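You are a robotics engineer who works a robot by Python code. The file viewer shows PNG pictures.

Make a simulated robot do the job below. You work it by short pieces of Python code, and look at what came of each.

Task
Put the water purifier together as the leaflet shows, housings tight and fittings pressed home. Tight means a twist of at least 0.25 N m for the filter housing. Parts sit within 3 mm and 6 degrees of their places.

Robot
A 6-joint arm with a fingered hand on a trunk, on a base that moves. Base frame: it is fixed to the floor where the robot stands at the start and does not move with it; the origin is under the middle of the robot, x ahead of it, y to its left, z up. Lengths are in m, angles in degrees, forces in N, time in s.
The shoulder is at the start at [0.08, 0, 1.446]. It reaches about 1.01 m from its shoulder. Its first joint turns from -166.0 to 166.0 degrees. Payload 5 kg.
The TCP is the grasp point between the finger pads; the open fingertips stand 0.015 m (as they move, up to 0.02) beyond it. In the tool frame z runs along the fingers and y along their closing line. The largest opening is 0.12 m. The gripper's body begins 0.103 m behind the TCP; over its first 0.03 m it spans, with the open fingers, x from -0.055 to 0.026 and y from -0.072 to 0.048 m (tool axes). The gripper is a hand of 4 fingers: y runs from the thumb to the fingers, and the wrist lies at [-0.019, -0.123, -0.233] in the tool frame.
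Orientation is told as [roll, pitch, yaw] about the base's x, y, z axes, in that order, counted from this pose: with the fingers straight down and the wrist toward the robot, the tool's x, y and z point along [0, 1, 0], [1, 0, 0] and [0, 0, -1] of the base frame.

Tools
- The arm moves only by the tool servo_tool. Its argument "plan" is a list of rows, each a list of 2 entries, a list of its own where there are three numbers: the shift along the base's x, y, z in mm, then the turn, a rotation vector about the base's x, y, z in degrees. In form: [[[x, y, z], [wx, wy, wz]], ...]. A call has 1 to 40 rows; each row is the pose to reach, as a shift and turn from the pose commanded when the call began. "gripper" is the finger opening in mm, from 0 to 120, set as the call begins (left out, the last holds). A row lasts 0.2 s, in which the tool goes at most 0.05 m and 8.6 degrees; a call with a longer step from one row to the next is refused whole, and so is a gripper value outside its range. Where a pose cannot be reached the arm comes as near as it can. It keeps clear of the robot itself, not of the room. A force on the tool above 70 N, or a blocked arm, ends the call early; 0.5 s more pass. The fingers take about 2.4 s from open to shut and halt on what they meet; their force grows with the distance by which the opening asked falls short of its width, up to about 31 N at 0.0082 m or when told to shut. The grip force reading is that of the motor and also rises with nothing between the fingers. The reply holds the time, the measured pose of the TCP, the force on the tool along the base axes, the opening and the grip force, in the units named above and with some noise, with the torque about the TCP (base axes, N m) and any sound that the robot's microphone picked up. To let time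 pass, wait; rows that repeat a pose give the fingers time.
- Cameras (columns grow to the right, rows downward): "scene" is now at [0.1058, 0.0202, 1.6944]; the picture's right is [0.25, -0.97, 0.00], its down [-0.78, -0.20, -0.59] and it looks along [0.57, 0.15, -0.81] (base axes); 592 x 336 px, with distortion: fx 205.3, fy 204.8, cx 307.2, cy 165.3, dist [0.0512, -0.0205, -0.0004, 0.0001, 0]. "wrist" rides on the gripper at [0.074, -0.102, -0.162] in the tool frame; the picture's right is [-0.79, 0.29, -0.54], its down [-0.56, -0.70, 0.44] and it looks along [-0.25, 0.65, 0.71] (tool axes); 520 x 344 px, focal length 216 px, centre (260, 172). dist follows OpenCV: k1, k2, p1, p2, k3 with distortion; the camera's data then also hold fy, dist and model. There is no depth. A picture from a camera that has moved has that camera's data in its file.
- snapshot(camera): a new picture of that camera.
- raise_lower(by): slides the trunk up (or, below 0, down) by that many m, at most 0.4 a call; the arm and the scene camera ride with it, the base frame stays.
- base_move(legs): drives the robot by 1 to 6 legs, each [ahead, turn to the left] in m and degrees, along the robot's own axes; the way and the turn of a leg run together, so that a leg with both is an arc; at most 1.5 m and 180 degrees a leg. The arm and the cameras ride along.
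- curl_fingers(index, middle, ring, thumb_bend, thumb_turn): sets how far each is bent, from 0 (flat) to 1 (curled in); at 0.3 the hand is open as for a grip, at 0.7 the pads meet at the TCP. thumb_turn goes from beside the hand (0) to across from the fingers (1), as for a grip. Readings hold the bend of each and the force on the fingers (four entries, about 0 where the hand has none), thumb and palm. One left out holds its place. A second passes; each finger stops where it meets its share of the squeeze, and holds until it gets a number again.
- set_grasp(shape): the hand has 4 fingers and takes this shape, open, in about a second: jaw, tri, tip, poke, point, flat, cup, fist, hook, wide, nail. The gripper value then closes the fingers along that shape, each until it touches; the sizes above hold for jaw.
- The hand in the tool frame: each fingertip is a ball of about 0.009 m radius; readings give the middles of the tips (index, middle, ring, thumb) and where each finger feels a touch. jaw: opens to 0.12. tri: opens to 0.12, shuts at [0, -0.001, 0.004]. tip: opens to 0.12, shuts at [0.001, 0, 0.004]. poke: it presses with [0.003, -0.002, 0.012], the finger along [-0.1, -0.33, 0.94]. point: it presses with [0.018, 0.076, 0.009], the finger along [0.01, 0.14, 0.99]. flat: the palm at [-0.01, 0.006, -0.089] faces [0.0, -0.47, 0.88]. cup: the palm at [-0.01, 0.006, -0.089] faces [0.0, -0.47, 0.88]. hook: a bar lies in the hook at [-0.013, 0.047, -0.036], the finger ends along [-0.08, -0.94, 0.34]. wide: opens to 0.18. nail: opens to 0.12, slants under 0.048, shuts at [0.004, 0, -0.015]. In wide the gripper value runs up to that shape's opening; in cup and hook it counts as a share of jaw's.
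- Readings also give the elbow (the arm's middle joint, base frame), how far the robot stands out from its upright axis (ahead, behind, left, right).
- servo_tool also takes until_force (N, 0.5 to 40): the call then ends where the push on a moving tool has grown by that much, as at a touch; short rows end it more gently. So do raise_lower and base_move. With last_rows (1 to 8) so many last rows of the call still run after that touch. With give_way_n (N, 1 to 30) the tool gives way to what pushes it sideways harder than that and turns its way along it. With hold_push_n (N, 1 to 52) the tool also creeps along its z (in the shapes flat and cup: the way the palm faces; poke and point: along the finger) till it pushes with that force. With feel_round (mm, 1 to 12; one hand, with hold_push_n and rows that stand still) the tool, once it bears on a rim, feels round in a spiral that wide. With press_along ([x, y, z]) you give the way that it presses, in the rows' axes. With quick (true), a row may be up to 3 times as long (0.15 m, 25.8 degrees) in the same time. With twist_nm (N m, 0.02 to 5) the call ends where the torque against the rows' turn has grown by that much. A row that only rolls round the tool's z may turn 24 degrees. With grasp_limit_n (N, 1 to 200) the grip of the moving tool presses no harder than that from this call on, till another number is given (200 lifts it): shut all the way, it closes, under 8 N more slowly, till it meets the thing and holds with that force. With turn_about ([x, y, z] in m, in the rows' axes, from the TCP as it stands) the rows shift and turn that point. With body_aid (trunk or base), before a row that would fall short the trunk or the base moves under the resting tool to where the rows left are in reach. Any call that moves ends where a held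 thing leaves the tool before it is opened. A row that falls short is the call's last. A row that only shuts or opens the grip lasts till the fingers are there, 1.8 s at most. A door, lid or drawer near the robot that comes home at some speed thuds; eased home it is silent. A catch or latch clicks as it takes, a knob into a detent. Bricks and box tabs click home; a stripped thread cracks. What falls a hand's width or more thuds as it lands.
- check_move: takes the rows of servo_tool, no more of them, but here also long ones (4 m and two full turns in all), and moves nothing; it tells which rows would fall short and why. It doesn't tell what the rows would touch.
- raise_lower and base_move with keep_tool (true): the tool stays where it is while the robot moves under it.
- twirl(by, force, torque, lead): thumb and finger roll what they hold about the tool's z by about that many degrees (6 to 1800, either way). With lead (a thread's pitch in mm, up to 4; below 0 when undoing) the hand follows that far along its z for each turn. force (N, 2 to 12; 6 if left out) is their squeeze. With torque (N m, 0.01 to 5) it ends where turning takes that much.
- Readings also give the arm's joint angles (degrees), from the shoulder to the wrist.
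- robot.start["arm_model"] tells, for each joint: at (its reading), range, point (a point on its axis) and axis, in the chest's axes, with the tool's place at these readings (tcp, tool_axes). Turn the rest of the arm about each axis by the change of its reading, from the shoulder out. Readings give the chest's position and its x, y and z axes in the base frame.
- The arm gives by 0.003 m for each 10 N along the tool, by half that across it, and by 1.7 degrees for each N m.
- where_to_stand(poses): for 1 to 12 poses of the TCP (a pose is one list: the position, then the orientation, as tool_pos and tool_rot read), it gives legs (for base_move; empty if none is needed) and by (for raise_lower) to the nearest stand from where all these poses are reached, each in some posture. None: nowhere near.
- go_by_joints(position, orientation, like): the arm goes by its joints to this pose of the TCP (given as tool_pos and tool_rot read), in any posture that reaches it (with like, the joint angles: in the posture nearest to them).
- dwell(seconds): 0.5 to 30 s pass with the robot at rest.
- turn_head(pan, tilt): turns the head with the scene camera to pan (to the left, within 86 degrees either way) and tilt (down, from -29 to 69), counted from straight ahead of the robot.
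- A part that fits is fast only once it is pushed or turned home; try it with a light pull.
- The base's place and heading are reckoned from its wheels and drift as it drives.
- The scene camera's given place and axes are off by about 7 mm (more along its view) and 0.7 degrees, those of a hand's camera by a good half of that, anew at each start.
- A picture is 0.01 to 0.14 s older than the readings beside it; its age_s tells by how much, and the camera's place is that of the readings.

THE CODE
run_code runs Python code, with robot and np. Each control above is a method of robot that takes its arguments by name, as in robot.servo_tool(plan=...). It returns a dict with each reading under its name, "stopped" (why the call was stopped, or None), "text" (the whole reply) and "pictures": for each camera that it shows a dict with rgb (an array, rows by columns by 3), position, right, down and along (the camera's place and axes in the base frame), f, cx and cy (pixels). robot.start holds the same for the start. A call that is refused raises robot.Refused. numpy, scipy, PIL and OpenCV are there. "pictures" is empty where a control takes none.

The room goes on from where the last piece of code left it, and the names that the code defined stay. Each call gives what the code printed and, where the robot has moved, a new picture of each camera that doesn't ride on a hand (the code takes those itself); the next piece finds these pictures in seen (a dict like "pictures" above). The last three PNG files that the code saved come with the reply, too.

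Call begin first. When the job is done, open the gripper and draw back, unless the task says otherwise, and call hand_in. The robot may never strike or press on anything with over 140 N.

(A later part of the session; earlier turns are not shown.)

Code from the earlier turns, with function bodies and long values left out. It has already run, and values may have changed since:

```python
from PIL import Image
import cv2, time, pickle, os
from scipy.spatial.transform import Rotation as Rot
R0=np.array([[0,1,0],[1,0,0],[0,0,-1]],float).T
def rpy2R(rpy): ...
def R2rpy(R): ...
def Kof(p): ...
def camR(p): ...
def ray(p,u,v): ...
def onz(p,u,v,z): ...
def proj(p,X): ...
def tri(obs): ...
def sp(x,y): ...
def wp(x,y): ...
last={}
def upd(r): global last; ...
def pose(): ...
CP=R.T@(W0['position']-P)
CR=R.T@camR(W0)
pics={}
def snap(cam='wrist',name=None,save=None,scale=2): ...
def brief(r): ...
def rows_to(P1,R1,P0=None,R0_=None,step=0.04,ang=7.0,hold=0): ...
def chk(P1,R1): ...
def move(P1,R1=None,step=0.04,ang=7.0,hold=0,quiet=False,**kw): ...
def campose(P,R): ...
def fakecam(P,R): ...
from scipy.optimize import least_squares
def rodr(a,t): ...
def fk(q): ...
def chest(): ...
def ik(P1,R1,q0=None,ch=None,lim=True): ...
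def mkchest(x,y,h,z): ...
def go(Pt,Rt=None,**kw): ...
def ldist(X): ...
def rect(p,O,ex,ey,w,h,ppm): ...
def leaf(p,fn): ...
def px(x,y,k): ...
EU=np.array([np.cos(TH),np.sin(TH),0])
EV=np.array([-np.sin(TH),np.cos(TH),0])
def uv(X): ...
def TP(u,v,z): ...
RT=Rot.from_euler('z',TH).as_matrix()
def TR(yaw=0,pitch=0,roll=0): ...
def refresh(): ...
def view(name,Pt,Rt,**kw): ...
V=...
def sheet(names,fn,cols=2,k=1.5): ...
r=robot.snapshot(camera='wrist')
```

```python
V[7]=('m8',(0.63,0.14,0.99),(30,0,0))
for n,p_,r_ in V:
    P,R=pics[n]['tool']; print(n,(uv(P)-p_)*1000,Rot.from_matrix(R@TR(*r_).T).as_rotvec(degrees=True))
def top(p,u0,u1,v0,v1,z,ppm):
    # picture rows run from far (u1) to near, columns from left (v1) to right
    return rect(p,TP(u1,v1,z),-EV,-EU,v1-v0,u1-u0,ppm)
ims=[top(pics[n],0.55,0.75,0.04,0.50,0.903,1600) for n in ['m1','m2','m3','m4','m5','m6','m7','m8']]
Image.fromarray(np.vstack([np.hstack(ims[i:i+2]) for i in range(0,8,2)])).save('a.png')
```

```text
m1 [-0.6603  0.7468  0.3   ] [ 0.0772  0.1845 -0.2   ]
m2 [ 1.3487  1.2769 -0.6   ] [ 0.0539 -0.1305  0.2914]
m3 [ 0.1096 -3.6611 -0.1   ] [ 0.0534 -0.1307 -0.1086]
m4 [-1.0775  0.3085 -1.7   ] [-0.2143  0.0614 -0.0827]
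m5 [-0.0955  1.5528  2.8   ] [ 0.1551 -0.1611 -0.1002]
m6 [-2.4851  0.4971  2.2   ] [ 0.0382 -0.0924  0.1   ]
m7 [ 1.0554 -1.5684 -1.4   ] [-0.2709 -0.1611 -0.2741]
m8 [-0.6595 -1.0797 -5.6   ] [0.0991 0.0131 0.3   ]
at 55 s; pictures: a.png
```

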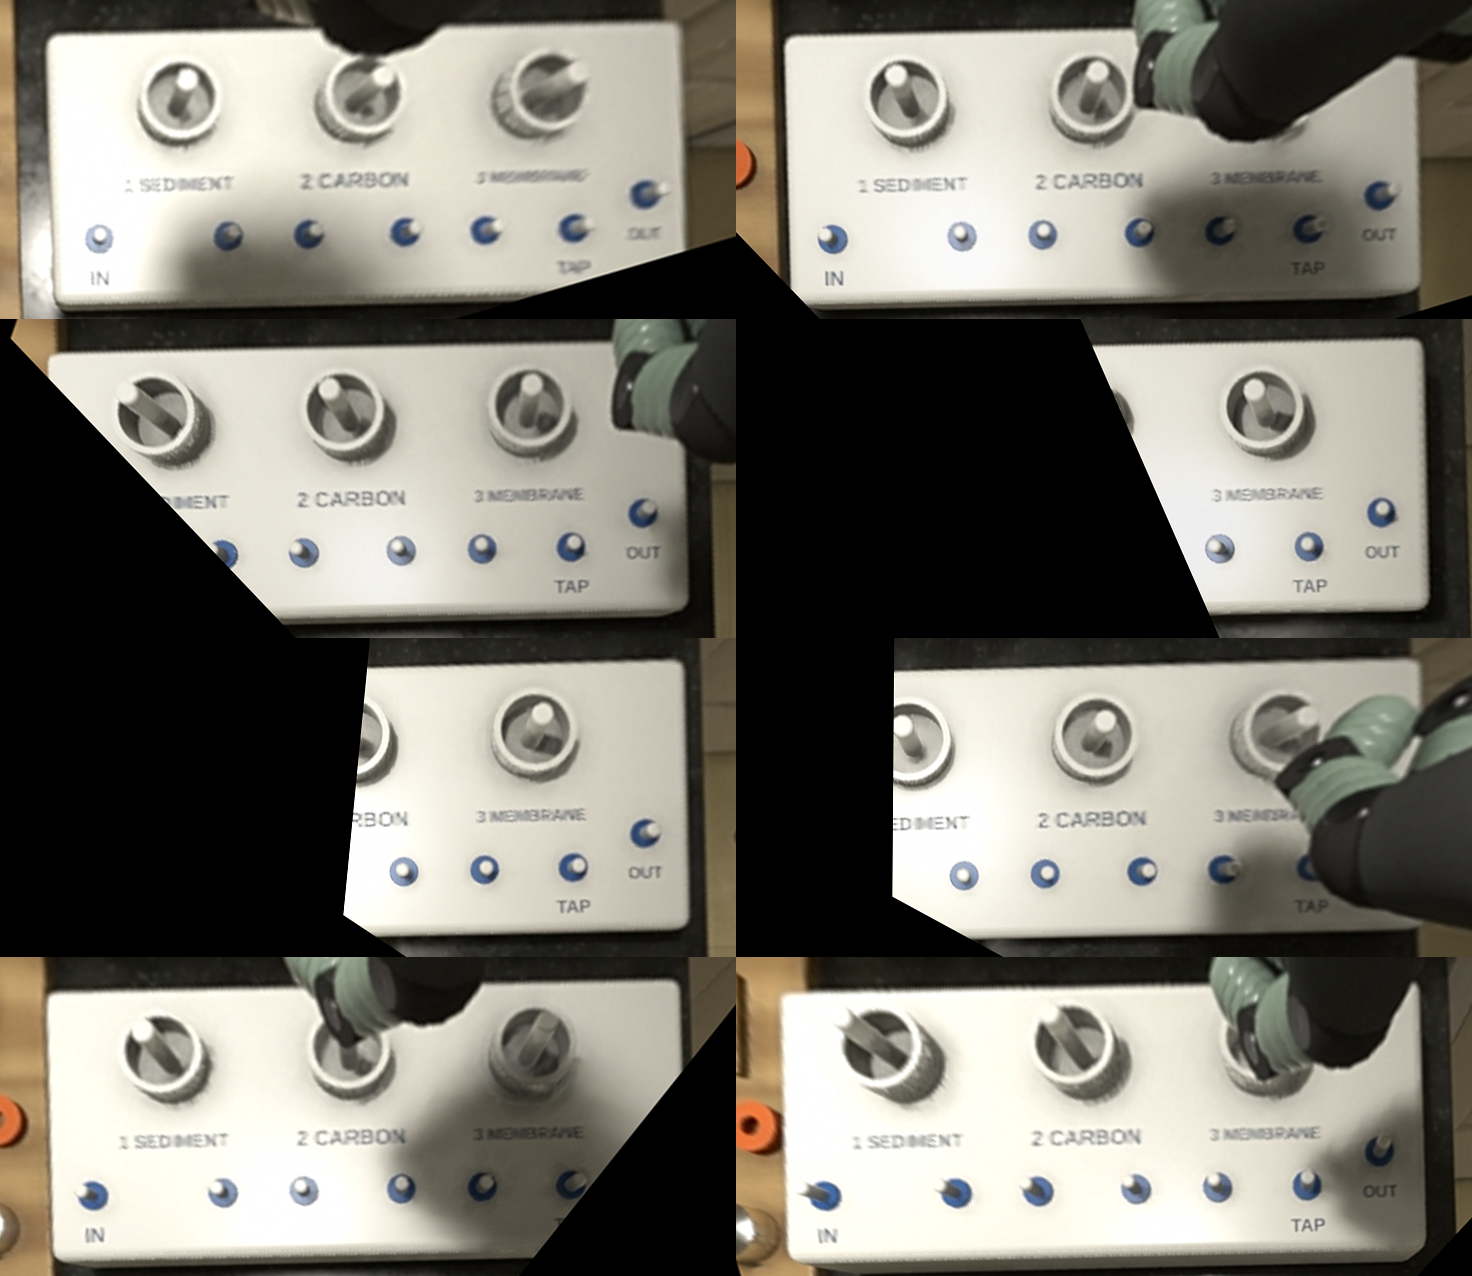

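```python
from scipy.ndimage import map_coordinates, gaussian_filter1d
def samp(img,p,X):
    q=proj(p,X.reshape(-1,3)); h,w=img.shape
    ok=(q[:,0]>1)&(q[:,0]<w-2)&(q[:,1]>1)&(q[:,1]<h-2)
    v=map_coordinates(img,[q[:,1],q[:,0]],order=3,mode='nearest'); v[~ok]=np.nan
    return v.reshape(X.shape[:-1])
def circfit(p,img,C,r,sign=-1,win=0.004,n=48,fixr=False,it=3,angs=None,minfrac=0.35):
    # edge of img along the radius in the level plane through C; sign=-1: img falls outward
    C=np.array(C,float)
    a=np.linspace(0,2*np.pi,n,endpoint=False) if angs is None else np.radians(angs)
    D=np.cos(a)[:,None]*EU+np.sin(a)[:,None]*EV
    for k in range(it):
        rs=np.arange(r-win,r+win+1e-9,0.0001)
        v=samp(img,p,C+D[:,None,:]*rs[None,:,None])
        good=~np.isnan(v).any(1); v=np.nan_to_num(v)
        g=sign*gaussian_filter1d(v,3,axis=1,order=1,mode='nearest')
        j=g.argmax(1); st=g.max(1)
        good&=(j>1)&(j<len(rs)-2)
        if good.sum()<8: return None
        good&=st>minfrac*np.percentile(st[good],75)
        if good.sum()<8: return None
        pts=(C+D*rs[j][:,None])[good][:,:2]
        f=lambda x:(np.linalg.norm(pts-x[:2]/1000,axis=1)-(r if fixr else x[2]/1000))*1000
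        o=least_squares(f,np.r_[C[:2]*1000,r*1000],loss='cauchy',f_scale=0.25)
        C[:2]=o.x[:2]/1000
        if not fixr: r=o.x[2]/1000
        win=max(0.0022,win*0.6)
    return C,r,np.median(np.abs(o.fun)),good.mean()
def blueness(p):
    f=p['rgb'].astype(float); return (f[...,2]-f[...,0])
def pin(x,y): return (0.75-y/1600,0.5-x/1600)
PINS0=[pin(97,238),pin(226,236),pin(306,234),pin(402,232),pin(483,230),pin(572,228),pin(644,194)]
OBS=[]
for n in ['m1','m2','m3','m4','m5','m6','m7','m8']:
    p=pics[n];b=blueness(p)
    for i,(u,v) in enumerate(PINS0):
        o=circfit(p,b,TP(u,v,0.903),0.0088,win=0.005)
        if o is None: continue
        o=circfit(p,b,o[0],0.0088,win=0.002,fixr=False)
        if o is None: continue
        ok=o[2]<0.2 and o[3]>0.6 and 0.008<o[1]<0.0096
        print(n,i,(uv(o[0])*1000).round(1),round(o[1]*1000,2),round(o[2],2),round(o[3],2),ok)
        if ok: OBS.append((n,i,proj(p,o[0])[0]))
```

```text
m1 0 [601.  438.1 903. ] 9.02 0.11 1.0 True
m1 1 [602.9 357.2 903. ] 8.97 0.15 0.88 True
m1 2 [604.  307.1 903. ] 8.62 0.15 0.79 True
m1 3 [605.3 246.7 903. ] 8.54 0.1 0.77 True
m1 4 [606.2 196.9 903. ] 8.3 0.19 0.79 True
m1 5 [607.5 141.8 903. ] 8.46 0.2 0.79 False
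m1 6 [628.7  97.2 903. ] 8.43 0.27 0.81 False
m2 0 [600.7 439.9 903. ] 8.73 0.09 0.83 True
m2 1 [602.7 359.2 903. ] 8.95 0.2 1.0 True
m2 2 [603.8 308.6 903. ] 8.83 0.15 1.0 True
m2 3 [604.9 247.9 903. ] 8.61 0.11 0.77 True
m2 4 [605.9 197.8 903. ] 8.67 0.13 0.79 True
m2 5 [607.  142.8 903. ] 8.69 0.2 0.81 True
m2 6 [628.1  98.2 903. ] 8.49 0.2 0.81 False
m3 1 [602.8 361.4 903. ] 9.05 0.09 0.5 False
m3 2 [604.1 310.4 903. ] 8.84 0.1 0.83 True
m3 3 [605.6 249.7 903. ] 8.97 0.11 0.98 True
m3 4 [606.8 199.  903. ] 8.88 0.11 1.0 True
m3 5 [608.  143.2 903. ] 8.66 0.2 0.85 True
m3 6 [629.   98.3 903. ] 8.52 0.11 0.75 True
m4 4 [606.7 198.1 903. ] 8.98 0.1 0.9 True
m4 5 [608.1 142.2 903. ] 8.84 0.1 1.0 True
m4 6 [629.6  96.8 903. ] 8.79 0.19 1.0 True
m5 3 [604.2 247.9 903. ] 8.84 0.1 1.0 True
m5 4 [605.5 197.4 903. ] 8.67 0.09 1.0 True
m5 5 [607.  141.7 903. ] 8.65 0.1 0.83 True
m5 6 [628.2  97.  903. ] 8.47 0.13 0.75 True
m6 1 [601.8 357.8 903. ] 8.92 0.09 1.0 True
m6 2 [602.9 307.  903. ] 8.74 0.05 1.0 True
m6 3 [604.4 246.1 903. ] 8.63 0.11 0.83 True
m6 4 [605.6 195.7 903. ] 8.5 0.1 0.75 True
m6 5 [606.6 140.9 903. ] 8.29 0.11 0.56 False
m6 6 [629.6  92.5 903. ] 10.72 0.46 0.75 False
m7 0 [601.1 442.3 903. ] 8.52 0.11 0.81 True
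m7 1 [602.9 361.1 903. ] 8.69 0.1 0.81 True
m7 2 [604.4 310.6 903. ] 8.97 0.18 0.88 True
m7 3 [605.7 249.3 903. ] 8.88 0.18 0.85 True
m7 4 [606.6 198.8 903. ] 8.7 0.15 0.83 True
m7 5 [607.7 143.1 903. ] 8.96 0.16 0.58 False
m8 0 [601.  444.8 903. ] 8.75 0.14 0.81 True
m8 1 [602.7 362.8 903. ] 8.65 0.11 0.83 True
m8 2 [603.8 311.5 903. ] 8.68 0.11 0.83 True
m8 3 [605.2 250.2 903. ] 8.82 0.2 0.81 True
m8 4 [606.4 199.3 903. ] 8.83 0.17 0.83 True
m8 5 [607.6 143.3 903. ] 8.71 0.1 0.79 True
m8 6 [628.7  98.  903. ] 8.85 0.11 0.81 True
at 55 s; pictures: none, as the robot has not moved
```

```python
def camfrom(p,x,mode):
    if mode=='cam': c0,Rc0=np.array(p['position']),camR(p)
    else: c0,Rc0=campose(*p['tool'])
    Rc=Rc0@Rot.from_rotvec(np.radians(x[3:6])).as_matrix(); c=c0+Rc0@x[:3]/1000
    return c,Rc,215.8*(1+x[6]/100)
def pj(c,Rc,f,X):
    y=(X-c)@Rc; return y[...,:2]/y[...,2:]*f+[260,172]
def ba(OBS,X0,mode,fp=1.0,cp=True):
    keys=sorted(set(o[1] for o in OBS),key=str)
    def res(x):
        out=[];cams={}
        for n,i,q in OBS:
            if n not in cams: cams[n]=camfrom(pics[n],x[:7],mode)
            k=keys.index(i)
            out+=list(pj(*cams[n],x[9+3*k:12+3*k]/1000)+x[7:9]-q)
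        return np.r_[np.array(out)/0.3,x[:3]/4,x[3:6]/0.5,x[6]/fp,x[7:9]/0.5]
    x0=np.r_[np.zeros(9),np.concatenate([X0[k]*1000 for k in keys])]
    o=least_squares(res,x0,loss='soft_l1')
    e=o.fun[:-9].reshape(-1,2)*0.3
    cov=np.linalg.inv(o.jac.T@o.jac)
    print(mode,'rms',np.sqrt((e**2).mean()),'x',o.x[:9].round(2),'sd',np.sqrt(np.diag(cov))[:9].round(2))
    return o.x[:9],{k:o.x[9+3*j:12+3*j]/1000 for j,k in enumerate(keys)},e
X0={i:TP(u,v,0.903) for i,(u,v) in enumerate(PINS0)}
for mode in ['cam','tool']:
    x,XS,e=ba(OBS,X0,mode)
    for k in XS: print(k,uv(XS[k])*1000)
    for n in sorted(set(o[0] for o in OBS)): print(n,e[[o[0]==n for o in OBS]].mean(0).round(2),end='; ')
    print()
```

```text
cam rms 0.23773351706016668 x [-1.51  1.72  1.2  -0.22 -0.17 -0.05  0.41  0.03  0.31] sd [1.23 1.12 1.77 0.17 0.18 0.1  0.44 0.47 0.54]
0 [598.2819 438.2869 903.9135]
1 [600.4494 358.6957 903.2751]
2 [601.5538 308.7046 903.428 ]
3 [603.0126 248.7665 903.1055]
4 [604.6799 198.4249 901.2425]
5 [606.369  142.8364 899.5302]
6 [628.2609  97.266  898.0177]
m1 [-0.04  0.02]; m2 [ 0.19 -0.31]; m3 [0.29 0.17]; m4 [-0.15  0.21]; m5 [ 0.01 -0.23]; m6 [-0.26  0.24]; m7 [-0.27  0.13]; m8 [ 0.03 -0.17]; 
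tool rms 0.32427746675750435 x [-0.49  2.51  2.49  0.12 -0.01 -0.07 -0.77 -0.03  0.01] sd [1.37 1.14 1.85 0.16 0.17 0.1  0.48 0.47 0.45]
0 [598.3053 438.9759 903.3306]
1 [600.0824 358.419  903.4576]
2 [601.3915 308.2174 903.2753]
3 [602.8123 247.8814 903.2696]
4 [604.0778 197.7048 902.7757]
5 [605.6002 142.5662 902.0003]
6 [626.9193  97.5579 901.6535]
m1 [ 0.   -0.08]; m2 [0.56 0.18]; m3 [-0.23  0.39]; m4 [ 0.01 -0.18]; m5 [-0.06  0.08]; m6 [-0.11 -0.11]; m7 [-0.53 -0.64]; m8 [0.19 0.05];
at 55 s; pictures: none, as the robot has not moved
```

```python
XC=np.array([-1.0,2.0,1.8,-0.1,-0.1,-0.05,0,0,0])
def fix(p,mode='cam',x=None):
    x=XC if x is None else x
    c,Rc,f=camfrom(p,x,mode)
    return dict(rgb=p['rgb'],position=c,right=Rc[:,0],down=Rc[:,1],along=Rc[:,2],f=f,cx=260+x[7],cy=172+x[8],tool=p['tool'])
def T3(k,**o):
    X,e=tri([(fix(pics[n]),*px(*q,k)) for n,q in o.items()]); return (uv(X)*1000).round(1),np.abs(e).max()
print('shelf R',T3(1.5,m5=(372,65),m6=(490,120),m4=(412,89)))
print('shelf L',T3(1.5,m1=(322,152),m7=(384,54)))
print('leaf BR',T3(1.5,m5=(358,46),m6=(481,108),m4=(396,75)))
print('leg L foot',T3(1.5,m1=(297,229),m2=(238,122),m7=(360,157),m3=(122,37)))
print('spig1',T3(1.5,m1=(317,319),m2=(229,196),m3=(54,78),m6=(17,313),m7=(309,190),m8=(250,79)))
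print('spig2',T3(1.5,m2=(341,269),m3=(202,175),m6=(235,281),m8=(313,176)))
print('spig3',T3(1.5,m3=(324,251),m4=(153,217),m5=(202,255)))
print('pinTAP',T3(1.5,m3=(294,349),m4=(159,342),m5=(266,349),m8=(314,359)))
def crop(p,X,rad,k=8):
    q=proj(p,X)[0]; h,w=p['rgb'].shape[:2]
    M=np.array([[k,0,-(q[0]-rad)*k],[0,k,-(q[1]-rad)*k]],float)
    return cv2.warpAffine(p['rgb'],M,(int(2*rad*k),int(2*rad*k)),flags=cv2.INTER_CUBIC)
ims=[crop(pics['m3'],TP(.683,.392,.915),38,7),crop(pics['m4'],TP(.688,.168,.915),38,7),crop(pics['m8'],TP(.683,.392,.915),38,7)]
ims2=[crop(pics['m2'],TP(.72,.58,.88),38,7),crop(pics['m8'],TP(.60,.44,.905),38,7),crop(pics['m2'],TP(.657,.524,.88),38,7)]
Image.fromarray(np.vstack([np.hstack(ims),np.hstack(ims2)])).save('a.png')
```

```text
shelf R (array([ 772.5,   38.8, 1059. ]), np.float64(4.0))
shelf L (array([ 797.3,  488.3, 1011.6]), np.float64(5.6))
leaf BR (array([ 781.9,   50.9, 1061.1]), np.float64(1.3))
leg L foot (array([819.3, 463.4, 860.7]), np.float64(2.8))
spig1 (array([679.3, 389.4, 936.1]), np.float64(2.3))
spig2 (array([682. , 280. , 934.8]), np.float64(1.0))
spig3 (array([685.6, 169.1, 935.9]), np.float64(1.4))
pinTAP (array([607.1, 143. , 911.6]), np.float64(2.3))
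at 55 s; pictures: a.png
```

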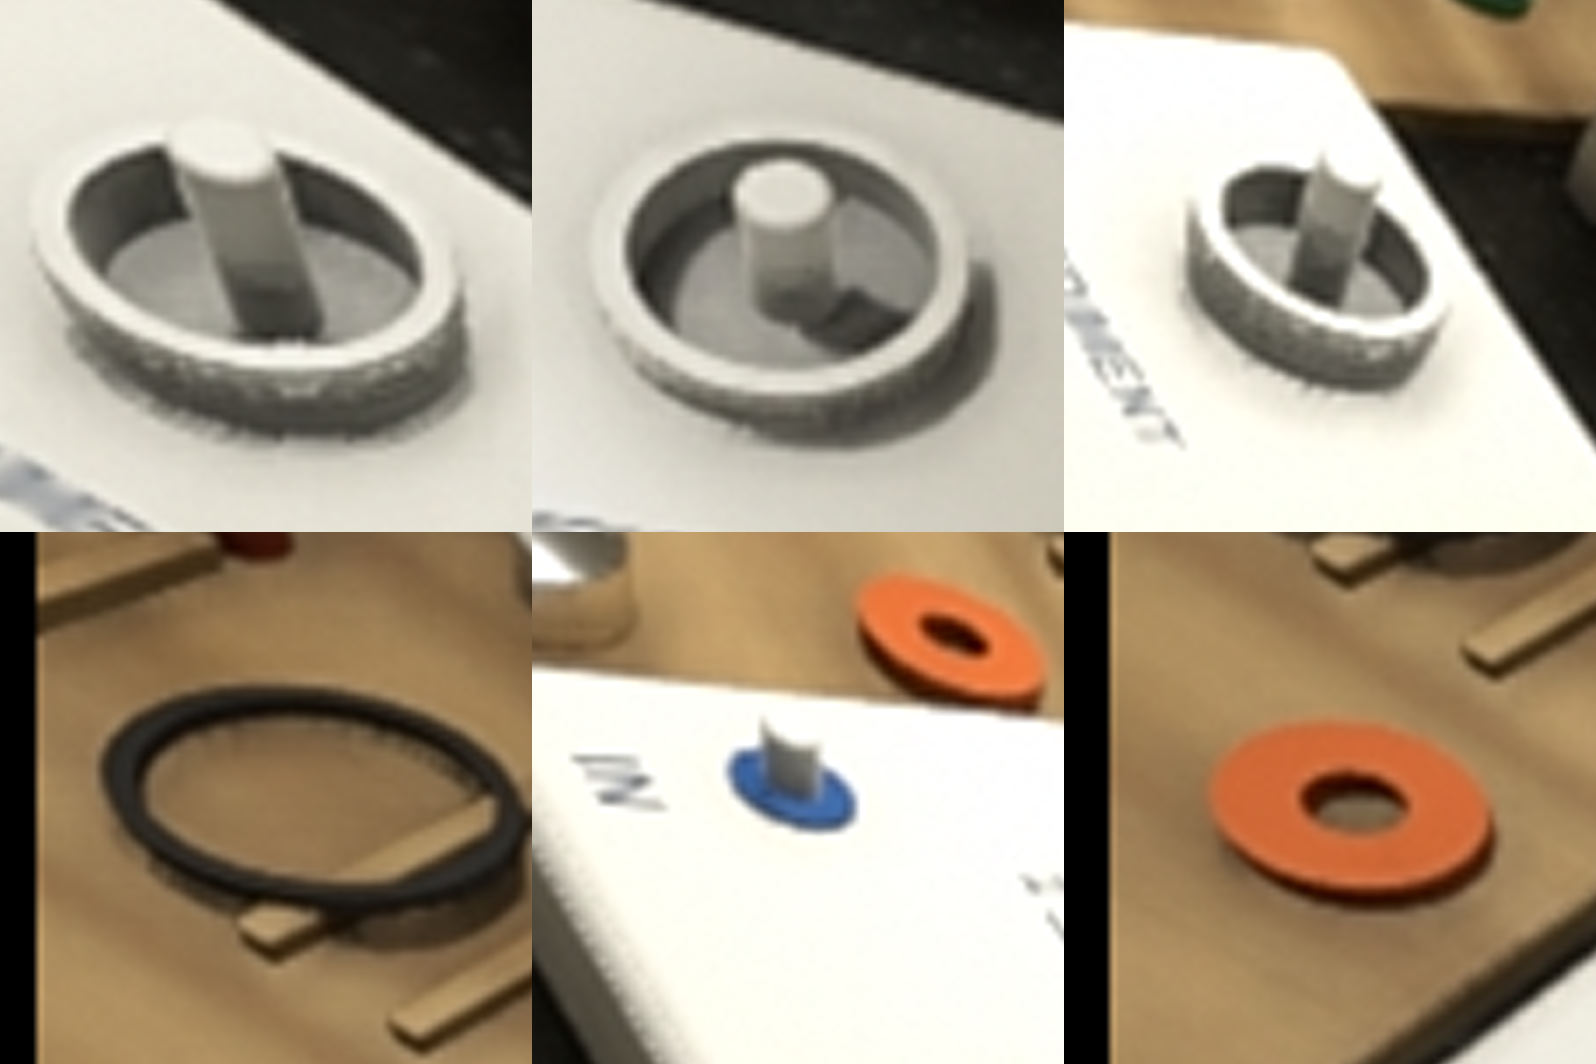

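```python
PARTS={'blue':(.659,.747,.018,.993),'white':(.820,.648,.018,.993),'green':(.819,.552,.018,.993),
'hA':(.915,.650,.031,1.012),'hB':(.920,.556,.031,1.012),'hC':(.586,.613,.031,1.012),
'tap':(.585,.533,.02,1.03),'tapS':(.555,.545,.03,1.03),'red':(.774,.638,.011,.917),'plug':(.860,.589,.013,.905),
'u1a':(.609,.755,.009,.915),'u1b':(.612,.707,.009,.915),'u2a':(.646,.648,.009,.915),'u2b':(.678,.609,.009,.915),
'capA':(.754,.737,.015,.89),'capB':(.704,.695,.015,.89),'capC':(.8165,.598,.015,.89),
'c1':(.6795,.3895,.025,.919),'c2':(.682,.280,.025,.919),'c3':(.685,.169,.025,.919)}
def sdbox(X,lo,hi):
    d=np.maximum(np.array(lo)-X,X-np.array(hi)); return np.linalg.norm(np.maximum(d,0),axis=1)+np.minimum(d.max(1),0)
def obst(X):
    D={}
    D['table']=sdbox(X,(.52,.03,0),(1,1.4,.872)); D['counter']=sdbox(X,(-1,.70,0),(.5,1.4,.872))
    D['manifold']=sdbox(X,(.565,.07,0),(.735,.475,.903)); D['wall']=.965-X[:,0]
    D['tray']=sdbox(X,(.54,.80,0),(.74,1.04,.91))
    nrm=np.array([-.265,0,.150]);nrm/=np.linalg.norm(nrm)
    D['leaflet']=np.maximum(sdbox(X,(.765,.03,1.035),(1,.49,1.33)),(X-np.array([.770,0,1.068]))@nrm)
    D['leg']=sdbox(X,(.80,.45,0),(1,.48,1.05))
    for n,(u,v,r,z) in PARTS.items():
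        a=np.hypot(X[:,0]-u,X[:,1]-v)-r;b=X[:,2]-z
        D[n]=np.hypot(np.maximum(a,0),np.maximum(b,0))+np.minimum(np.maximum(a,b),0)
    return D
def seg(a,b,r,lab,n=6): return [(np.array(a)+(np.array(b)-np.array(a))*t,r,lab) for t in np.linspace(0,1,n)]
def handpts(tips=None):
    tips=np.array(last['fingertips'] if tips is None else tips); S=[]
    for i,x in enumerate([0.012,-0.013,-0.040]):
        t=tips[i];k=np.array([x,0.028,-0.095])
        if t[2]>-0.035: m=np.array([(x+t[0])/2,max(0.5*t[1]+0.04,0.045),-0.045])
        else: m=np.array([x,0.039,-0.05]); S+=seg((x,0.01,-0.035),t,0.011,'f%d'%i,3)+seg((x,0.01,-0.035),m,0.011,'f%d'%i,3)
        S+=seg(k,m,0.012,'f%d'%i)+seg(m,t,0.010,'f%d'%i)
    t=tips[3];m=np.array([t[0],min(-0.045,0.5*t[1]-0.035),-0.05])
    S+=seg((0,-0.04,-0.115),m,0.018,'thumb')+seg(m,t,0.0105,'thumb')
    for x in [-0.037,-0.015,0.006]:
        S+=seg((x,0.024,-0.105),(x,-0.045,-0.15),0.024,'palm')+seg((x,-0.045,-0.125),(x*.5-.01,-0.08,-0.18),0.027,'palm',4)
    S+=seg((-0.019,-0.07,-0.165),(-0.019,-0.123,-0.233),0.048,'wrist',4)+seg(CP,(0.02,-0.102,-0.2),0.022,'cam',4)
    return S
def clear(P1,R1,tips=None,skip=(),n=4,arm=True,ch=None,q0=None):
    S=handpts(tips); X=np.array([P1+R1@a for a,_,_ in S]); rr=[b for _,b,_ in S]; lab=[c for _,_,c in S]; q=None
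    if arm:
        q,e=ik(P1,R1,lim=False,ch=ch,q0=q0); c,C=chest() if ch is None else ch; pts={k:c+C@v for k,v in fk(q)[2].items()}
        A=seg(pts[1],pts[3],0.06,'upper',8)+seg(pts[3],pts[5],0.055,'fore',8)
        X=np.vstack([X,[a for a,_,_ in A]]);rr+=[b for _,b,_ in A];lab+=[c for _,_,c in A]
        if e>1: q=q*np.nan
    D=obst(X@RT); rr=np.array(rr); out=[]
    for k,d in D.items():
        if k in skip: continue
        j=(d-rr).argmin(); out.append((round(float((d-rr)[j])*1000),k,lab[j]))
    return sorted(out)[:n],(None if q is None else q.round(0))
def pathclear(P1,R1,tips=None,skip=(),N=8):
    P0,Ra=pose(); w=Rot.from_matrix(R1@Ra.T).as_rotvec(); best=None
    for t in np.linspace(0,1,N+1)[1:]:
        c=clear(P0+(P1-P0)*t,Rot.from_rotvec(w*t).as_matrix()@Ra,tips,skip,n=1)[0][0]
        if best is None or c[0]<best[0]: best=c+(round(t,2),)
    return best
def err(P1,R1):
    P,R=pose(); return (P1-P)*1000,Rot.from_matrix(R1@R.T).as_rotvec(degrees=True)
def settle(P1,R1,tol=0.4,atol=0.25,n=4):
    for i in range(n):
        refresh(); d,w=err(P1,R1)
        if np.linalg.norm(d)<tol and np.linalg.norm(w)<atol: break
        upd(robot.servo_tool(plan=[[d.tolist(),w.tolist()]]*2))
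    else: refresh()
    return err(P1,R1)
def goto(P1,R1=None,fine=False,mind=5,skip=(),**kw):
    if R1 is None: R1=pose()[1]
    c=pathclear(P1,R1,skip=skip)
    if c[0]<mind: print('NOT MOVED, clearance',c); raise RuntimeError('clearance')
    r=go(P1,R1,quiet=True,**kw)
    if r['stopped']: raise RuntimeError('stopped '+str(r['stopped']))
    if fine: settle(P1,R1)
    else: refresh()
def st():
    P,R=pose(); e=Rot.from_matrix(RT.T@R@R0.T).as_euler('xyz',degrees=True)
    print('t',last['clock'],'uvz',(uv(P)*1000).round(1),'r/p/yaw',e.round(1),'F',(np.array(last.get('mean force',last['ft_force']))@RT).round(1),'T',(np.array(last['torque'])@RT).round(2),'w',last['width'],'g',last['grip_force'],'ff',last['finger forces'],last['stopped'] or '')
V=[('p1',(0.64,0.45,1.09),(0,0,0)),('p2',(0.72,0.55,1.07),(0,0,0)),('p3',(0.72,0.64,1.07),(0,5,0)),
('p4',(0.84,0.66,1.07),(0,8,0)),('p5',(0.84,0.62,1.07),(-20,10,0)),('p6',(0.80,0.72,1.06),(45,5,0)),('p7',(0.70,0.66,1.07),(50,0,10)),('p8',(0.72,0.66,1.07),(70,0,-15))]
for n,p_,r_ in V: print(n,*clear(TP(*p_),TR(*r_),n=3))
```

```text
p1 [(98, 'tap', 'thumb'), (103, 'leaflet', 'f0'), (103, 'tapS', 'thumb')] [  -3.    5.    0.  141.  -14. -110.   13.]
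p2 [(23, 'leaflet', 'f2'), (74, 'leg', 'f2'), (102, 'tap', 'thumb')] [ -12.   16.    0.  120.  -19. -102.   22.]
p3 [(90, 'leaflet', 'palm'), (104, 'tapS', 'fore'), (104, 'white', 'thumb')] [ -19.   25.    0.  107.  -20. -105.   29.]
p4 [(63, 'wall', 'palm'), (72, 'hA', 'thumb'), (92, 'white', 'thumb')] [-13.  40.   0.  81. -15. -95.  28.]
p5 [(57, 'leaflet', 'palm'), (60, 'wall', 'palm'), (67, 'hA', 'thumb')] [ -12.   40.    0.   81.  -21. -102.   43.]
p6 [(91, 'leaflet', 'fore'), (91, 'wall', 'palm'), (92, 'hA', 'f2')] [-13.  37.   0.  83.   7. -88. -11.]
p7 [(83, 'leaflet', 'palm'), (102, 'hC', 'thumb'), (104, 'blue', 'thumb')] [ -7.  22.   0. 108.  22. -98. -11.]
p8 [(95, 'blue', 'thumb'), (96, 'hC', 'thumb'), (105, 'tapS', 'fore')] [-12.  21.   0. 110.  12. -94. -39.]
at 55 s; pictures: none, as the robot has not moved
```

```python
V[1]=('p2',(0.70,0.56,1.07),(0,0,0))
goto(TP(0.63,0.2,1.05),TR(0))
goto(TP(0.64,0.35,1.09),TR(0))
for n,p_,r_ in V:
    goto(TP(*p_),TR(*r_),mind=15); snap(name=n); st()
sheet(['p1','p2','p3','p4'],'a.png');sheet(['p5','p6','p7','p8'],'b.png')
```

```text
t 61.7 uvz [ 638.6  450.3 1092.9] r/p/yaw [ 0.   0.1 -0.1] F [0.4 0.  0.2] T [0.01 0.02 0.01] w 0.0 g 0.0 ff [0.0, 0.0, 0.0, 0.0, 0.0, 0.0] 
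t 63.6 uvz [ 699.8  562.3 1070.2] r/p/yaw [0.2 0.  0.4] F [-0.2 -0.1 -0.5] T [-0.01 -0.02  0.01] w 0.0 g 0.1 ff [0.1, 0.1, 0.0, 0.1, 0.0, 0.0] 
t 65.3 uvz [ 722.7  640.8 1071.4] r/p/yaw [-0.   4.6 -0.1] F [-0.3  0.1  0.1] T [ 0.01 -0.03 -0.02] w 0.0 g 0.1 ff [0.0, 0.0, 0.0, 0.0, 0.1, 0.0] 
t 67.0 uvz [ 839.3  660.3 1072.2] r/p/yaw [-0.1  8.2  0. ] F [-0.1  0.4 -0.4] T [ 0.01 -0.01 -0.02] w 0.0 g 0.0 ff [0.0, 0.0, 0.0, 0.0, 0.0, 0.1] 
t 68.5 uvz [ 836.2  619.2 1066.7] r/p/yaw [ -0.1  10.  -19.7] F [-0.2  0.   0. ] T [-0.01  0.01  0.01] w 0.0 g 0.1 ff [0.0, 0.0, 0.1, 0.0, 0.1, 0.1] 
t 71.6 uvz [ 804.   720.3 1062.3] r/p/yaw [ 0.3  5.1 44.5] F [-0.6 -0.2  0.2] T [-0.04  0.01 -0.01] w 0.0 g 0.1 ff [0.0, 0.0, 0.0, 0.1, 0.0, 0.0] 
t 73.3 uvz [ 697.7  660.1 1070.2] r/p/yaw [ 9.7 -0.3 50.4] F [-0.1  0.2 -0. ] T [ 0.01 -0.03 -0.02] w 0.0 g 0.0 ff [0.1, 0.1, 0.0, 0.0, 0.0, 0.0] 
t 75.2 uvz [ 720.5  661.  1067.9] r/p/yaw [-15.1   0.   69.7] F [0.2 0.1 0.2] T [0.01 0.03 0.02] w 0.0 g 0.0 ff [0.0, 0.0, 0.0, 0.0, 0.1, 0.1]
at 75 s; pictures: scene, a.png, b.png
```

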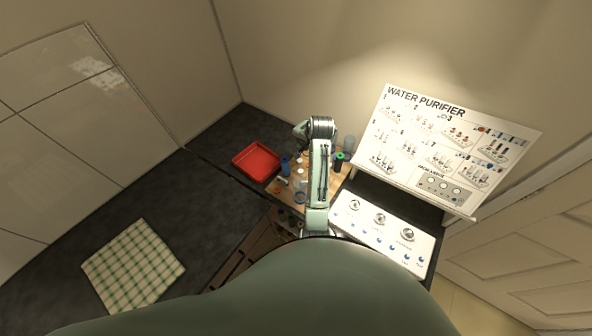

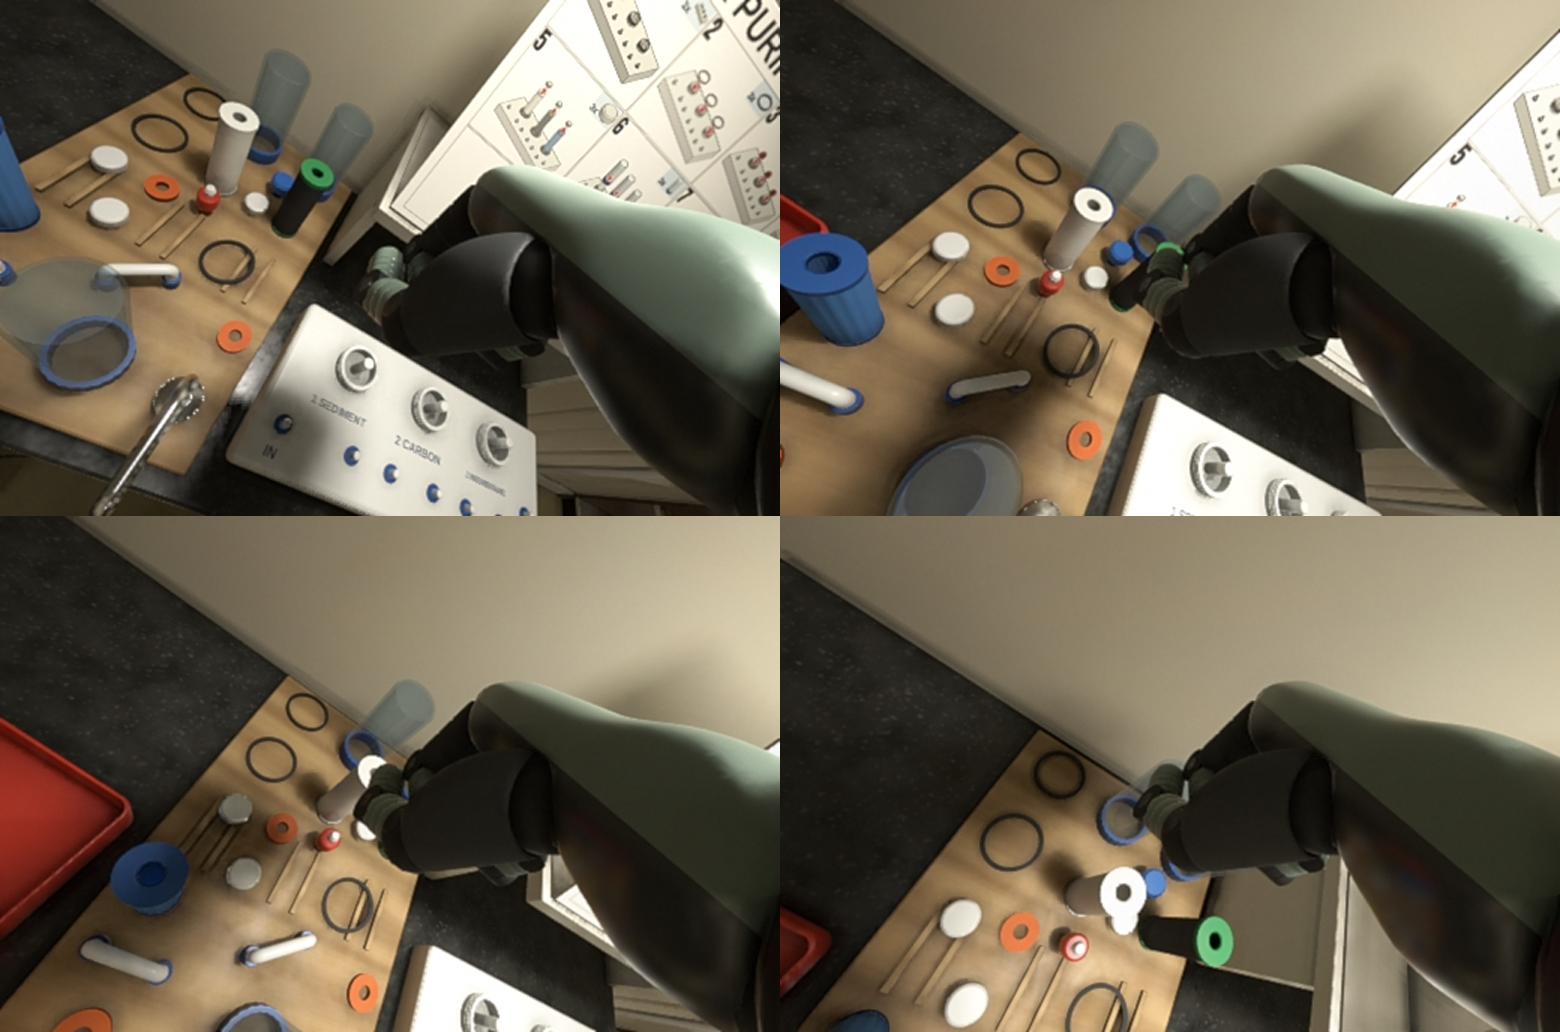

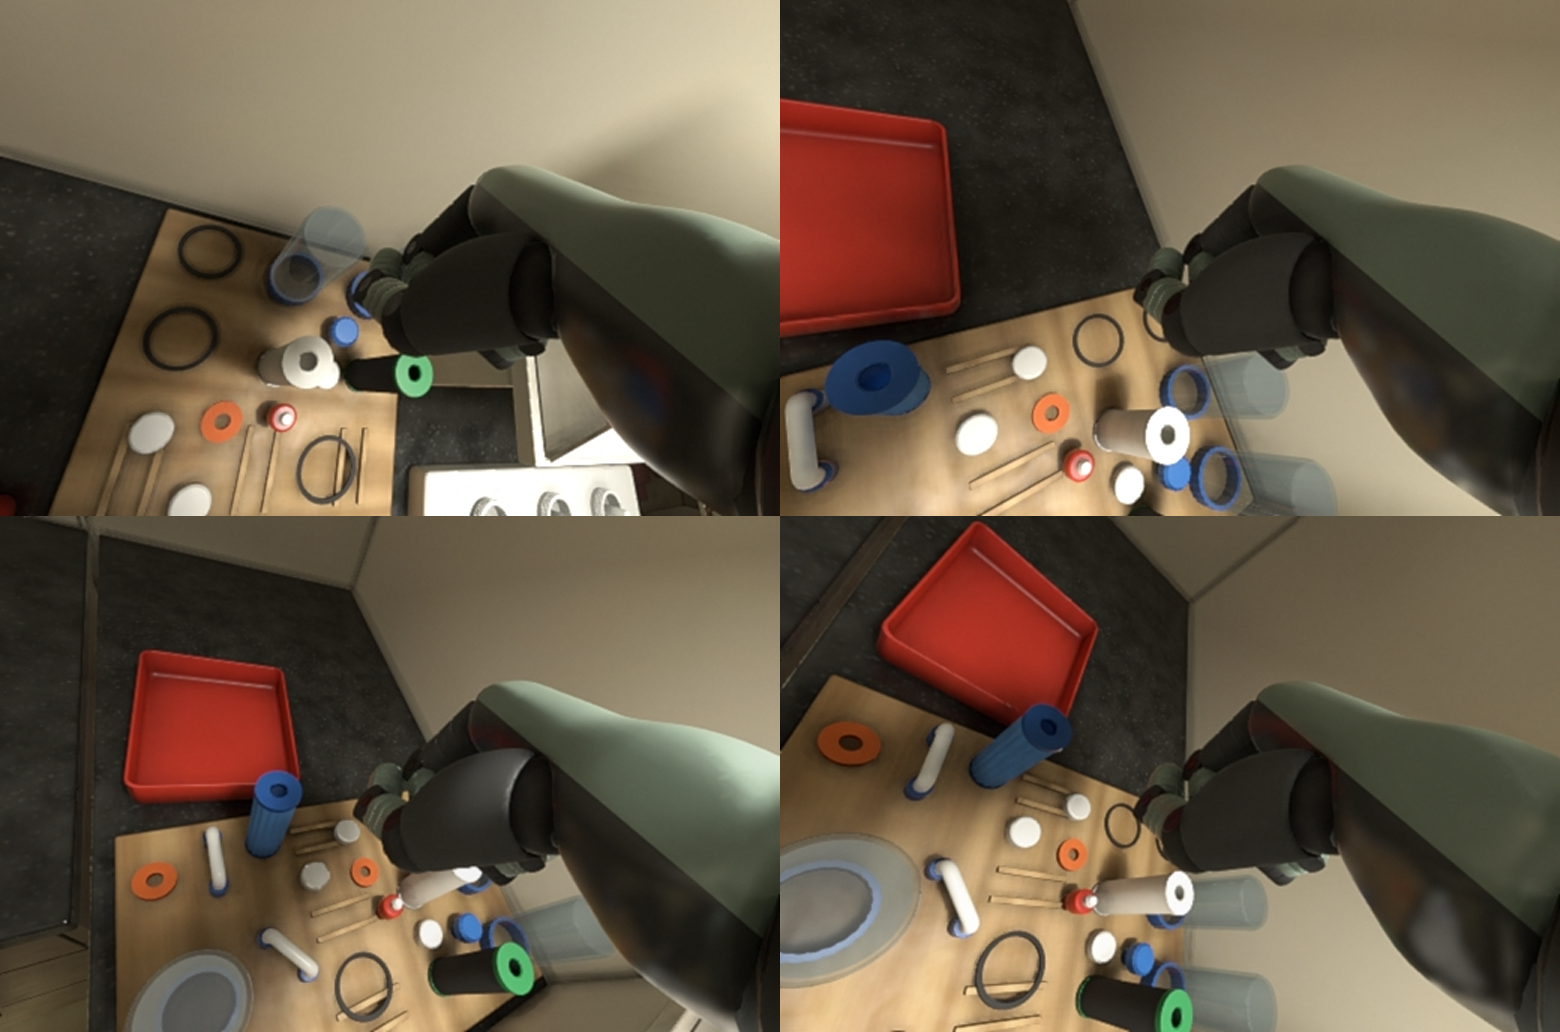

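```python
def chan(p,kind):
    f=p['rgb'].astype(float);R_,G_,B_=f[...,0],f[...,1],f[...,2]
    return dict(orange=R_-1.35*G_,blue=B_-R_,green=G_-R_,white=B_,dark=-(R_+G_+B_)/3,lum=(R_+G_+B_)/3,red=R_-2*G_)[kind]
FE={'washA':((.5607,.728,.878),.018,'orange'),'washB':((.765,.686,.878),.018,'orange'),'washC':((.657,.524,.878),.018,'orange'),
'capA':((.754,.737,.889),.015,'white'),'capB':((.704,.695,.887),.015,'white'),
'ringA':((.924,.7405,.875),.030,'dark'),'ringB':((.832,.740,.875),.030,'dark'),
'green':((.819,.552,.991),.017,'green'),'plug':((.860,.589,.902),.013,'blue')}
def ringfit(p,C,r=0.028):
    img=chan(p,'dark')
    a=circfit(p,img,C,r+0.002,-1,win=0.005)
    if a is None: return None
    a=circfit(p,img,a[0],r+0.002,-1,win=0.002)
    if a is None: return None
    b=circfit(p,img,a[0],r-0.002,+1,win=0.002)
    if b is None: return None
    return (a[0]+b[0])/2,(a[1]+b[1])/2,max(a[2],b[2]),min(a[3],b[3]),a[1]-b[1]
OBS2=[]
for k,(c,r_,kind) in FE.items():
    for n in ['m1','m2','p1','p2','p3','p4','p5','p6','p7','p8']:
        p=fix(pics[n])
        if kind=='dark': o=ringfit(p,TP(*c))
        else:
            o=circfit(p,chan(p,kind),TP(*c),r_,win=0.006)
            if o is not None: o=circfit(p,chan(p,kind),o[0],r_,win=0.0025)
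        if o is None: continue
        ok=o[2]<0.22 and o[3]>0.8
        if ok:
            print(k,n,(uv(o[0])*1000).round(1),round(o[1]*1000,2),round(o[2],2),round(o[3],2),o[4:])
            OBS2.append((n,k,proj(p,o[0])[0]))
```

```text
washA p7 [559.  722.9 878. ] 17.6 0.21 1.0 ()
washA p8 [558.6 721.8 878. ] 17.69 0.22 1.0 ()
washB p2 [761.5 682.6 878. ] 17.81 0.2 1.0 ()
washB p3 [762.  683.8 878. ] 17.6 0.2 1.0 ()
washB p4 [763. 685. 878.] 17.33 0.21 1.0 ()
washB p5 [764.  685.6 878. ] 17.24 0.19 1.0 ()
washB p6 [762.5 685.  878. ] 17.45 0.17 1.0 ()
washC p1 [654.3 521.  878. ] 17.53 0.2 1.0 ()
washC p2 [656.6 522.2 878. ] 17.54 0.19 1.0 ()
capA m1 [752.4 733.8 889. ] 14.97 0.16 1.0 ()
capA p1 [750.7 733.  889. ] 14.8 0.11 1.0 ()
capA p2 [752.2 733.1 889. ] 14.74 0.15 1.0 ()
capA p4 [752.9 735.1 889. ] 14.76 0.1 1.0 ()
capA p5 [754.  735.7 889. ] 14.82 0.11 1.0 ()
capA p6 [752.6 734.9 889. ] 14.74 0.12 1.0 ()
capA p8 [750.5 731.8 889. ] 14.74 0.1 1.0 ()
capB m1 [702.4 691.8 887. ] 15.0 0.11 1.0 ()
capB p1 [700.6 690.7 887. ] 14.96 0.1 1.0 ()
capB p2 [702.  690.5 887. ] 14.8 0.18 1.0 ()
capB p3 [702.4 691.  887. ] 14.92 0.11 1.0 ()
capB p4 [702.  691.9 887. ] 14.84 0.1 0.92 ()
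capB p6 [702.2 692.  887. ] 14.77 0.11 1.0 ()
capB p8 [700.9 689.5 887. ] 14.77 0.1 1.0 ()
ringA p5 [920.7 739.5 875. ] 27.14 0.22 1.0 (np.float64(0.0052316498162137785),)
ringB p4 [829.5 737.7 875. ] 27.17 0.11 0.94 (np.float64(0.004552571592396821),)
ringB p5 [830.6 738.4 875. ] 27.09 0.11 0.9 (np.float64(0.00470604067700215),)
green p4 [817.8 552.9 991. ] 19.29 0.11 1.0 ()
green p5 [819.2 553.6 991. ] 19.6 0.2 0.88 ()
plug p5 [860.2 589.1 902. ] 15.9 0.1 1.0 ()
at 75 s; pictures: none, as the robot has not moved
```

```python
FE['green']=((.818,.553,.991),.0193,'green'); FE['plug']=((.860,.589,.902),.0155,'blue')
FE['blue']=((.657,.744,.991),.019,'blue')
for k in ['washA','washB','washC']: FE[k]=((FE[k][0][0]-.002,FE[k][0][1]-.003,.878),.0175,'orange')
for k in ['ringA','ringB']: FE[k]=((FE[k][0][0]-.002,FE[k][0][1]-.002,.875),.0175,'dark')
OBS2=[]
for k,(c,r_,kind) in FE.items():
    for n in ['m1','m2','m7','p1','p2','p3','p4','p5','p6','p7','p8']:
        p=fix(pics[n])
        if kind=='dark': o=ringfit(p,TP(*c),0.027)
        else:
            o=circfit(p,chan(p,kind),TP(*c),r_,win=0.005)
            if o is not None: o=circfit(p,chan(p,kind),o[0],r_,win=0.0025)
        if o is None: continue
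        ok=o[2]<0.33 and o[3]>0.75 and (kind=='dark' or abs(o[1]-r_)<0.0008) and k not in('plug','blue')
        if ok: OBS2.append((n,k,proj(p,o[0])[0]))
for n in ['p1']:
    p=fix(pics[n]);b=blueness(p)
    for i in range(5):
        o=circfit(p,b,XS[i],0.0088,win=0.004); o=circfit(p,b,o[0],0.0088,win=0.002)
        if o[2]<0.2 and o[3]>0.6: OBS2.append((n,i,proj(p,o[0])[0]))
print([(o[0],o[1]) for o in OBS2])
X0.update({k:TP(*v[0]) for k,v in FE.items()})
OB=OBS+OBS2
RES={}
for mode in ['cam','tool']:
    x,XS,e=ba(OB,X0,mode,fp=0.5); RES[mode]=(x,XS)
    for k in XS: print(k,uv(XS[k])*1000)
    for n in sorted(set(o[0] for o in OB)): print(n,e[[o[0]==n for o in OB]].mean(0).round(2),end='; ')
    print()
```

```text
[('p7', 'washA'), ('p8', 'washA'), ('p2', 'washB'), ('p3', 'washB'), ('p4', 'washB'), ('p5', 'washB'), ('p6', 'washB'), ('p7', 'washB'), ('m1', 'washC'), ('p1', 'washC'), ('p2', 'washC'), ('p3', 'washC'), ('m1', 'capA'), ('p1', 'capA'), ('p2', 'capA'), ('p4', 'capA'), ('p5', 'capA'), ('p6', 'capA'), ('p7', 'capA'), ('p8', 'capA'), ('m1', 'capB'), ('p1', 'capB'), ('p2', 'capB'), ('p3', 'capB'), ('p4', 'capB'), ('p6', 'capB'), ('p8', 'capB'), ('p2', 'ringA'), ('p3', 'ringA'), ('p4', 'ringA'), ('p5', 'ringA'), ('p3', 'ringB'), ('p4', 'ringB'), ('p5', 'ringB'), ('p6', 'ringB'), ('p4', 'green'), ('p5', 'green'), ('p7', 'green'), ('p1', 1), ('p1', 2), ('p1', 3)]
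cam rms 0.35177607205085104 x [-1.76  1.63  0.23 -0.1   0.04 -0.18  0.4   0.27  0.17] sd [0.88 0.91 1.23 0.14 0.14 0.07 0.34 0.5  0.44]
0 [598.1401 437.8549 904.7919]
1 [600.2845 358.392  904.2405]
2 [601.4611 308.4189 904.1488]
3 [602.8886 248.5163 904.0698]
4 [604.6922 198.2157 902.259 ]
5 [606.3144 142.6412 900.7018]
6 [628.2762  97.1706 899.1959]
capA [753.3056 735.5198 884.6906]
capB [702.049  691.6685 885.7756]
green [819.9535 549.711  986.2058]
ringA [922.7658 739.2645 869.1176]
ringB [830.9529 738.3679 869.9743]
washA [556.8095 729.9503 856.0356]
washB [763.6796 684.5532 872.1943]
washC [657.5059 521.3702 873.8012]
m1 [-0.17  0.35]; m2 [ 0.13 -0.16]; m3 [0.25 0.18]; m4 [-0.32  0.05]; m5 [-0.02 -0.39]; m6 [-0.25  0.19]; m7 [-0.39  0.32]; m8 [ 0.13 -0.17]; p1 [ 0.27 -0.53]; p2 [-0.64 -0.01]; p3 [-0.55  0.12]; p4 [ 0.13 -0.31]; p5 [0.52 0.23]; p6 [0.03 0.2 ]; p7 [-0.05 -0.01]; p8 [ 0.47 -0.57]; 
tool rms 0.3902270321253803 x [ 0.19  1.72 -0.23  0.18  0.1  -0.04 -0.45  0.07 -0.12] sd [0.8  0.91 1.14 0.14 0.12 0.07 0.32 0.44 0.41]
0 [598.4011 439.0717 905.5826]
1 [600.0391 358.5491 905.8027]
2 [601.3736 308.3254 905.4447]
3 [602.8326 248.0421 905.309 ]
4 [604.1658 197.8211 904.8383]
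5 [605.7061 142.6226 903.8036]
6 [627.0748  97.4982 903.4683]
capA [752.5408 735.7785 889.598 ]
capB [702.046  692.8807 888.5913]
green [817.2365 552.0611 991.3947]
ringA [920.8622 739.7386 874.8887]
ringB [829.0489 738.4393 878.1083]
washA [558.8931 724.6674 880.3784]
washB [763.1263 685.3362 876.1271]
washC [656.9026 522.3913 875.6149]
m1 [-0.    0.33]; m2 [0.48 0.23]; m3 [-0.31  0.48]; m4 [ 0.06 -0.06]; m5 [-0.04  0.09]; m6 [-0.06 -0.08]; m7 [-0.55 -0.62]; m8 [ 0.27 -0.03]; p1 [ 0.03 -0.73]; p2 [-0.13 -0.37]; p3 [-0.    0.45]; p4 [-0.12  0.42]; p5 [-0.14 -0.7 ]; p6 [-0.12  0.13]; p7 [0.52 0.13]; p8 [ 0.06 -0.16];
at 75 s; pictures: none, as the robot has not moved
```

```python
def camfrom(p,x,mode):
    c1,R1=np.array(p['position']),camR(p); c2,R2=campose(*p['tool'])
    a={'cam':0.,'tool':1.}.get(mode,mode)
    c0=c1+(c2-c1)*a; Rc0=Rot.from_rotvec(a*Rot.from_matrix(R2@R1.T).as_rotvec()).as_matrix()@Rot.from_matrix(R1).as_matrix()
    Rc=Rc0@Rot.from_rotvec(np.radians(x[3:6])).as_matrix(); c=c0+Rc0@x[:3]/1000
    return c,Rc,215.8*(1+x[6]/100)
for mode in [0.3,0.5,0.7]:
    x,XS,e=ba(OB,X0,mode,fp=0.5); RES[mode]=(x,XS)
    print([ (k,round(XS[k][2]*1000,1)) for k in XS])
for n in sorted(set(o[0] for o in OB)):
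    p=pics[n];P,R=p['tool']; c2,R2=campose(P,R)
    dR=camR(p)@R2.T; Pimp=p['position']-dR@R@CP
    print(n,'dTCP',((Pimp-P)@RT*1000).round(1),'dR',(Rot.from_matrix(dR).as_rotvec(degrees=True)@RT).round(2))
```

```text
0.3 rms 0.29456181727362724 x [-1.18  1.71  0.18  0.    0.07 -0.13  0.08  0.2   0.1 ] sd [0.81 0.85 1.12 0.13 0.12 0.06 0.29 0.46 0.41]
[(0, np.float64(905.1)), (1, np.float64(904.8)), (2, np.float64(904.6)), (3, np.float64(904.4)), (4, np.float64(903.1)), (5, np.float64(901.7)), (6, np.float64(900.4)), ('capA', np.float64(886.2)), ('capB', np.float64(886.5)), ('green', np.float64(988.0)), ('ringA', np.float64(871.7)), ('ringB', np.float64(872.9)), ('washA', np.float64(863.0)), ('washB', np.float64(873.9)), ('washC', np.float64(874.7))]
0.5 rms 0.2883694025047839 x [-0.75  1.68  0.11  0.05  0.08 -0.11 -0.1   0.18  0.05] sd [0.79 0.84 1.11 0.13 0.12 0.06 0.29 0.45 0.4 ]
[(0, np.float64(905.2)), (1, np.float64(905.1)), (2, np.float64(904.9)), (3, np.float64(904.7)), (4, np.float64(903.7)), (5, np.float64(902.3)), (6, np.float64(901.3)), ('capA', np.float64(887.2)), ('capB', np.float64(887.0)), ('green', np.float64(989.0)), ('ringA', np.float64(873.3)), ('ringB', np.float64(874.7)), ('washA', np.float64(868.1)), ('washB', np.float64(874.7)), ('washC', np.float64(875.2))]
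0.7 rms 0.3115782657162832 x [-0.36  1.66  0.01  0.09  0.09 -0.09 -0.25  0.15 -0.  ] sd [0.78 0.85 1.11 0.13 0.11 0.07 0.3  0.44 0.4 ]
[(0, np.float64(905.3)), (1, np.float64(905.4)), (2, np.float64(905.1)), (3, np.float64(904.9)), (4, np.float64(904.1)), (5, np.float64(903.0)), (6, np.float64(902.1)), ('capA', np.float64(888.1)), ('capB', np.float64(887.6)), ('green', np.float64(989.8)), ('ringA', np.float64(874.3)), ('ringB', np.float64(876.2)), ('washA', np.float64(873.3)), ('washB', np.float64(875.4)), ('washC', np.float64(875.4))]
m1 dTCP [ 0.1 -1.6 -0.2] dR [ 0.03 -0.26  0.17]
m2 dTCP [ 0.3 -1.3 -0.1] dR [ 0.01 -0.15 -0.06]
m3 dTCP [-0.   0.   0.2] dR [ 0.05 -0.15 -0.01]
m4 dTCP [ 0.6 -1.1  1.6] dR [-0.01 -0.12  0.02]
m5 dTCP [-0.1  0.1 -0.3] dR [-0.13  0.05  0.07]
m6 dTCP [ 0. -1. -0.] dR [ 0.   -0.01 -0.03]
m7 dTCP [1.5 1.  0.3] dR [0.12 0.03 0.1 ]
m8 dTCP [ 0.6 -1.   1.7] dR [ 0.16 -0.04  0.14]
p1 dTCP [ 0.3 -1.   0.1] dR [ 0.04 -0.09  0.06]
p2 dTCP [ 0.2 -1.2  1.5] dR [-0.15 -0.24  0.03]
p3 dTCP [ 0.7 -1.9 -0.5] dR [-0.18 -0.07  0.09]
p4 dTCP [ 0.4 -1.4 -0.8] dR [ 0.05 -0.07  0.15]
p5 dTCP [2.7 0.1 1.3] dR [-0.03 -0.07  0.05]
p6 dTCP [ 0.4 -0.9  0.8] dR [ 0.08 -0.04  0.04]
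p7 dTCP [ 1.2 -3.   1.9] dR [ 0.08 -0.   -0.06]
p8 dTCP [-0.8 -2.3  0.4] dR [0.02 0.1  0.03]
at 75 s; pictures: none, as the robot has not moved
```

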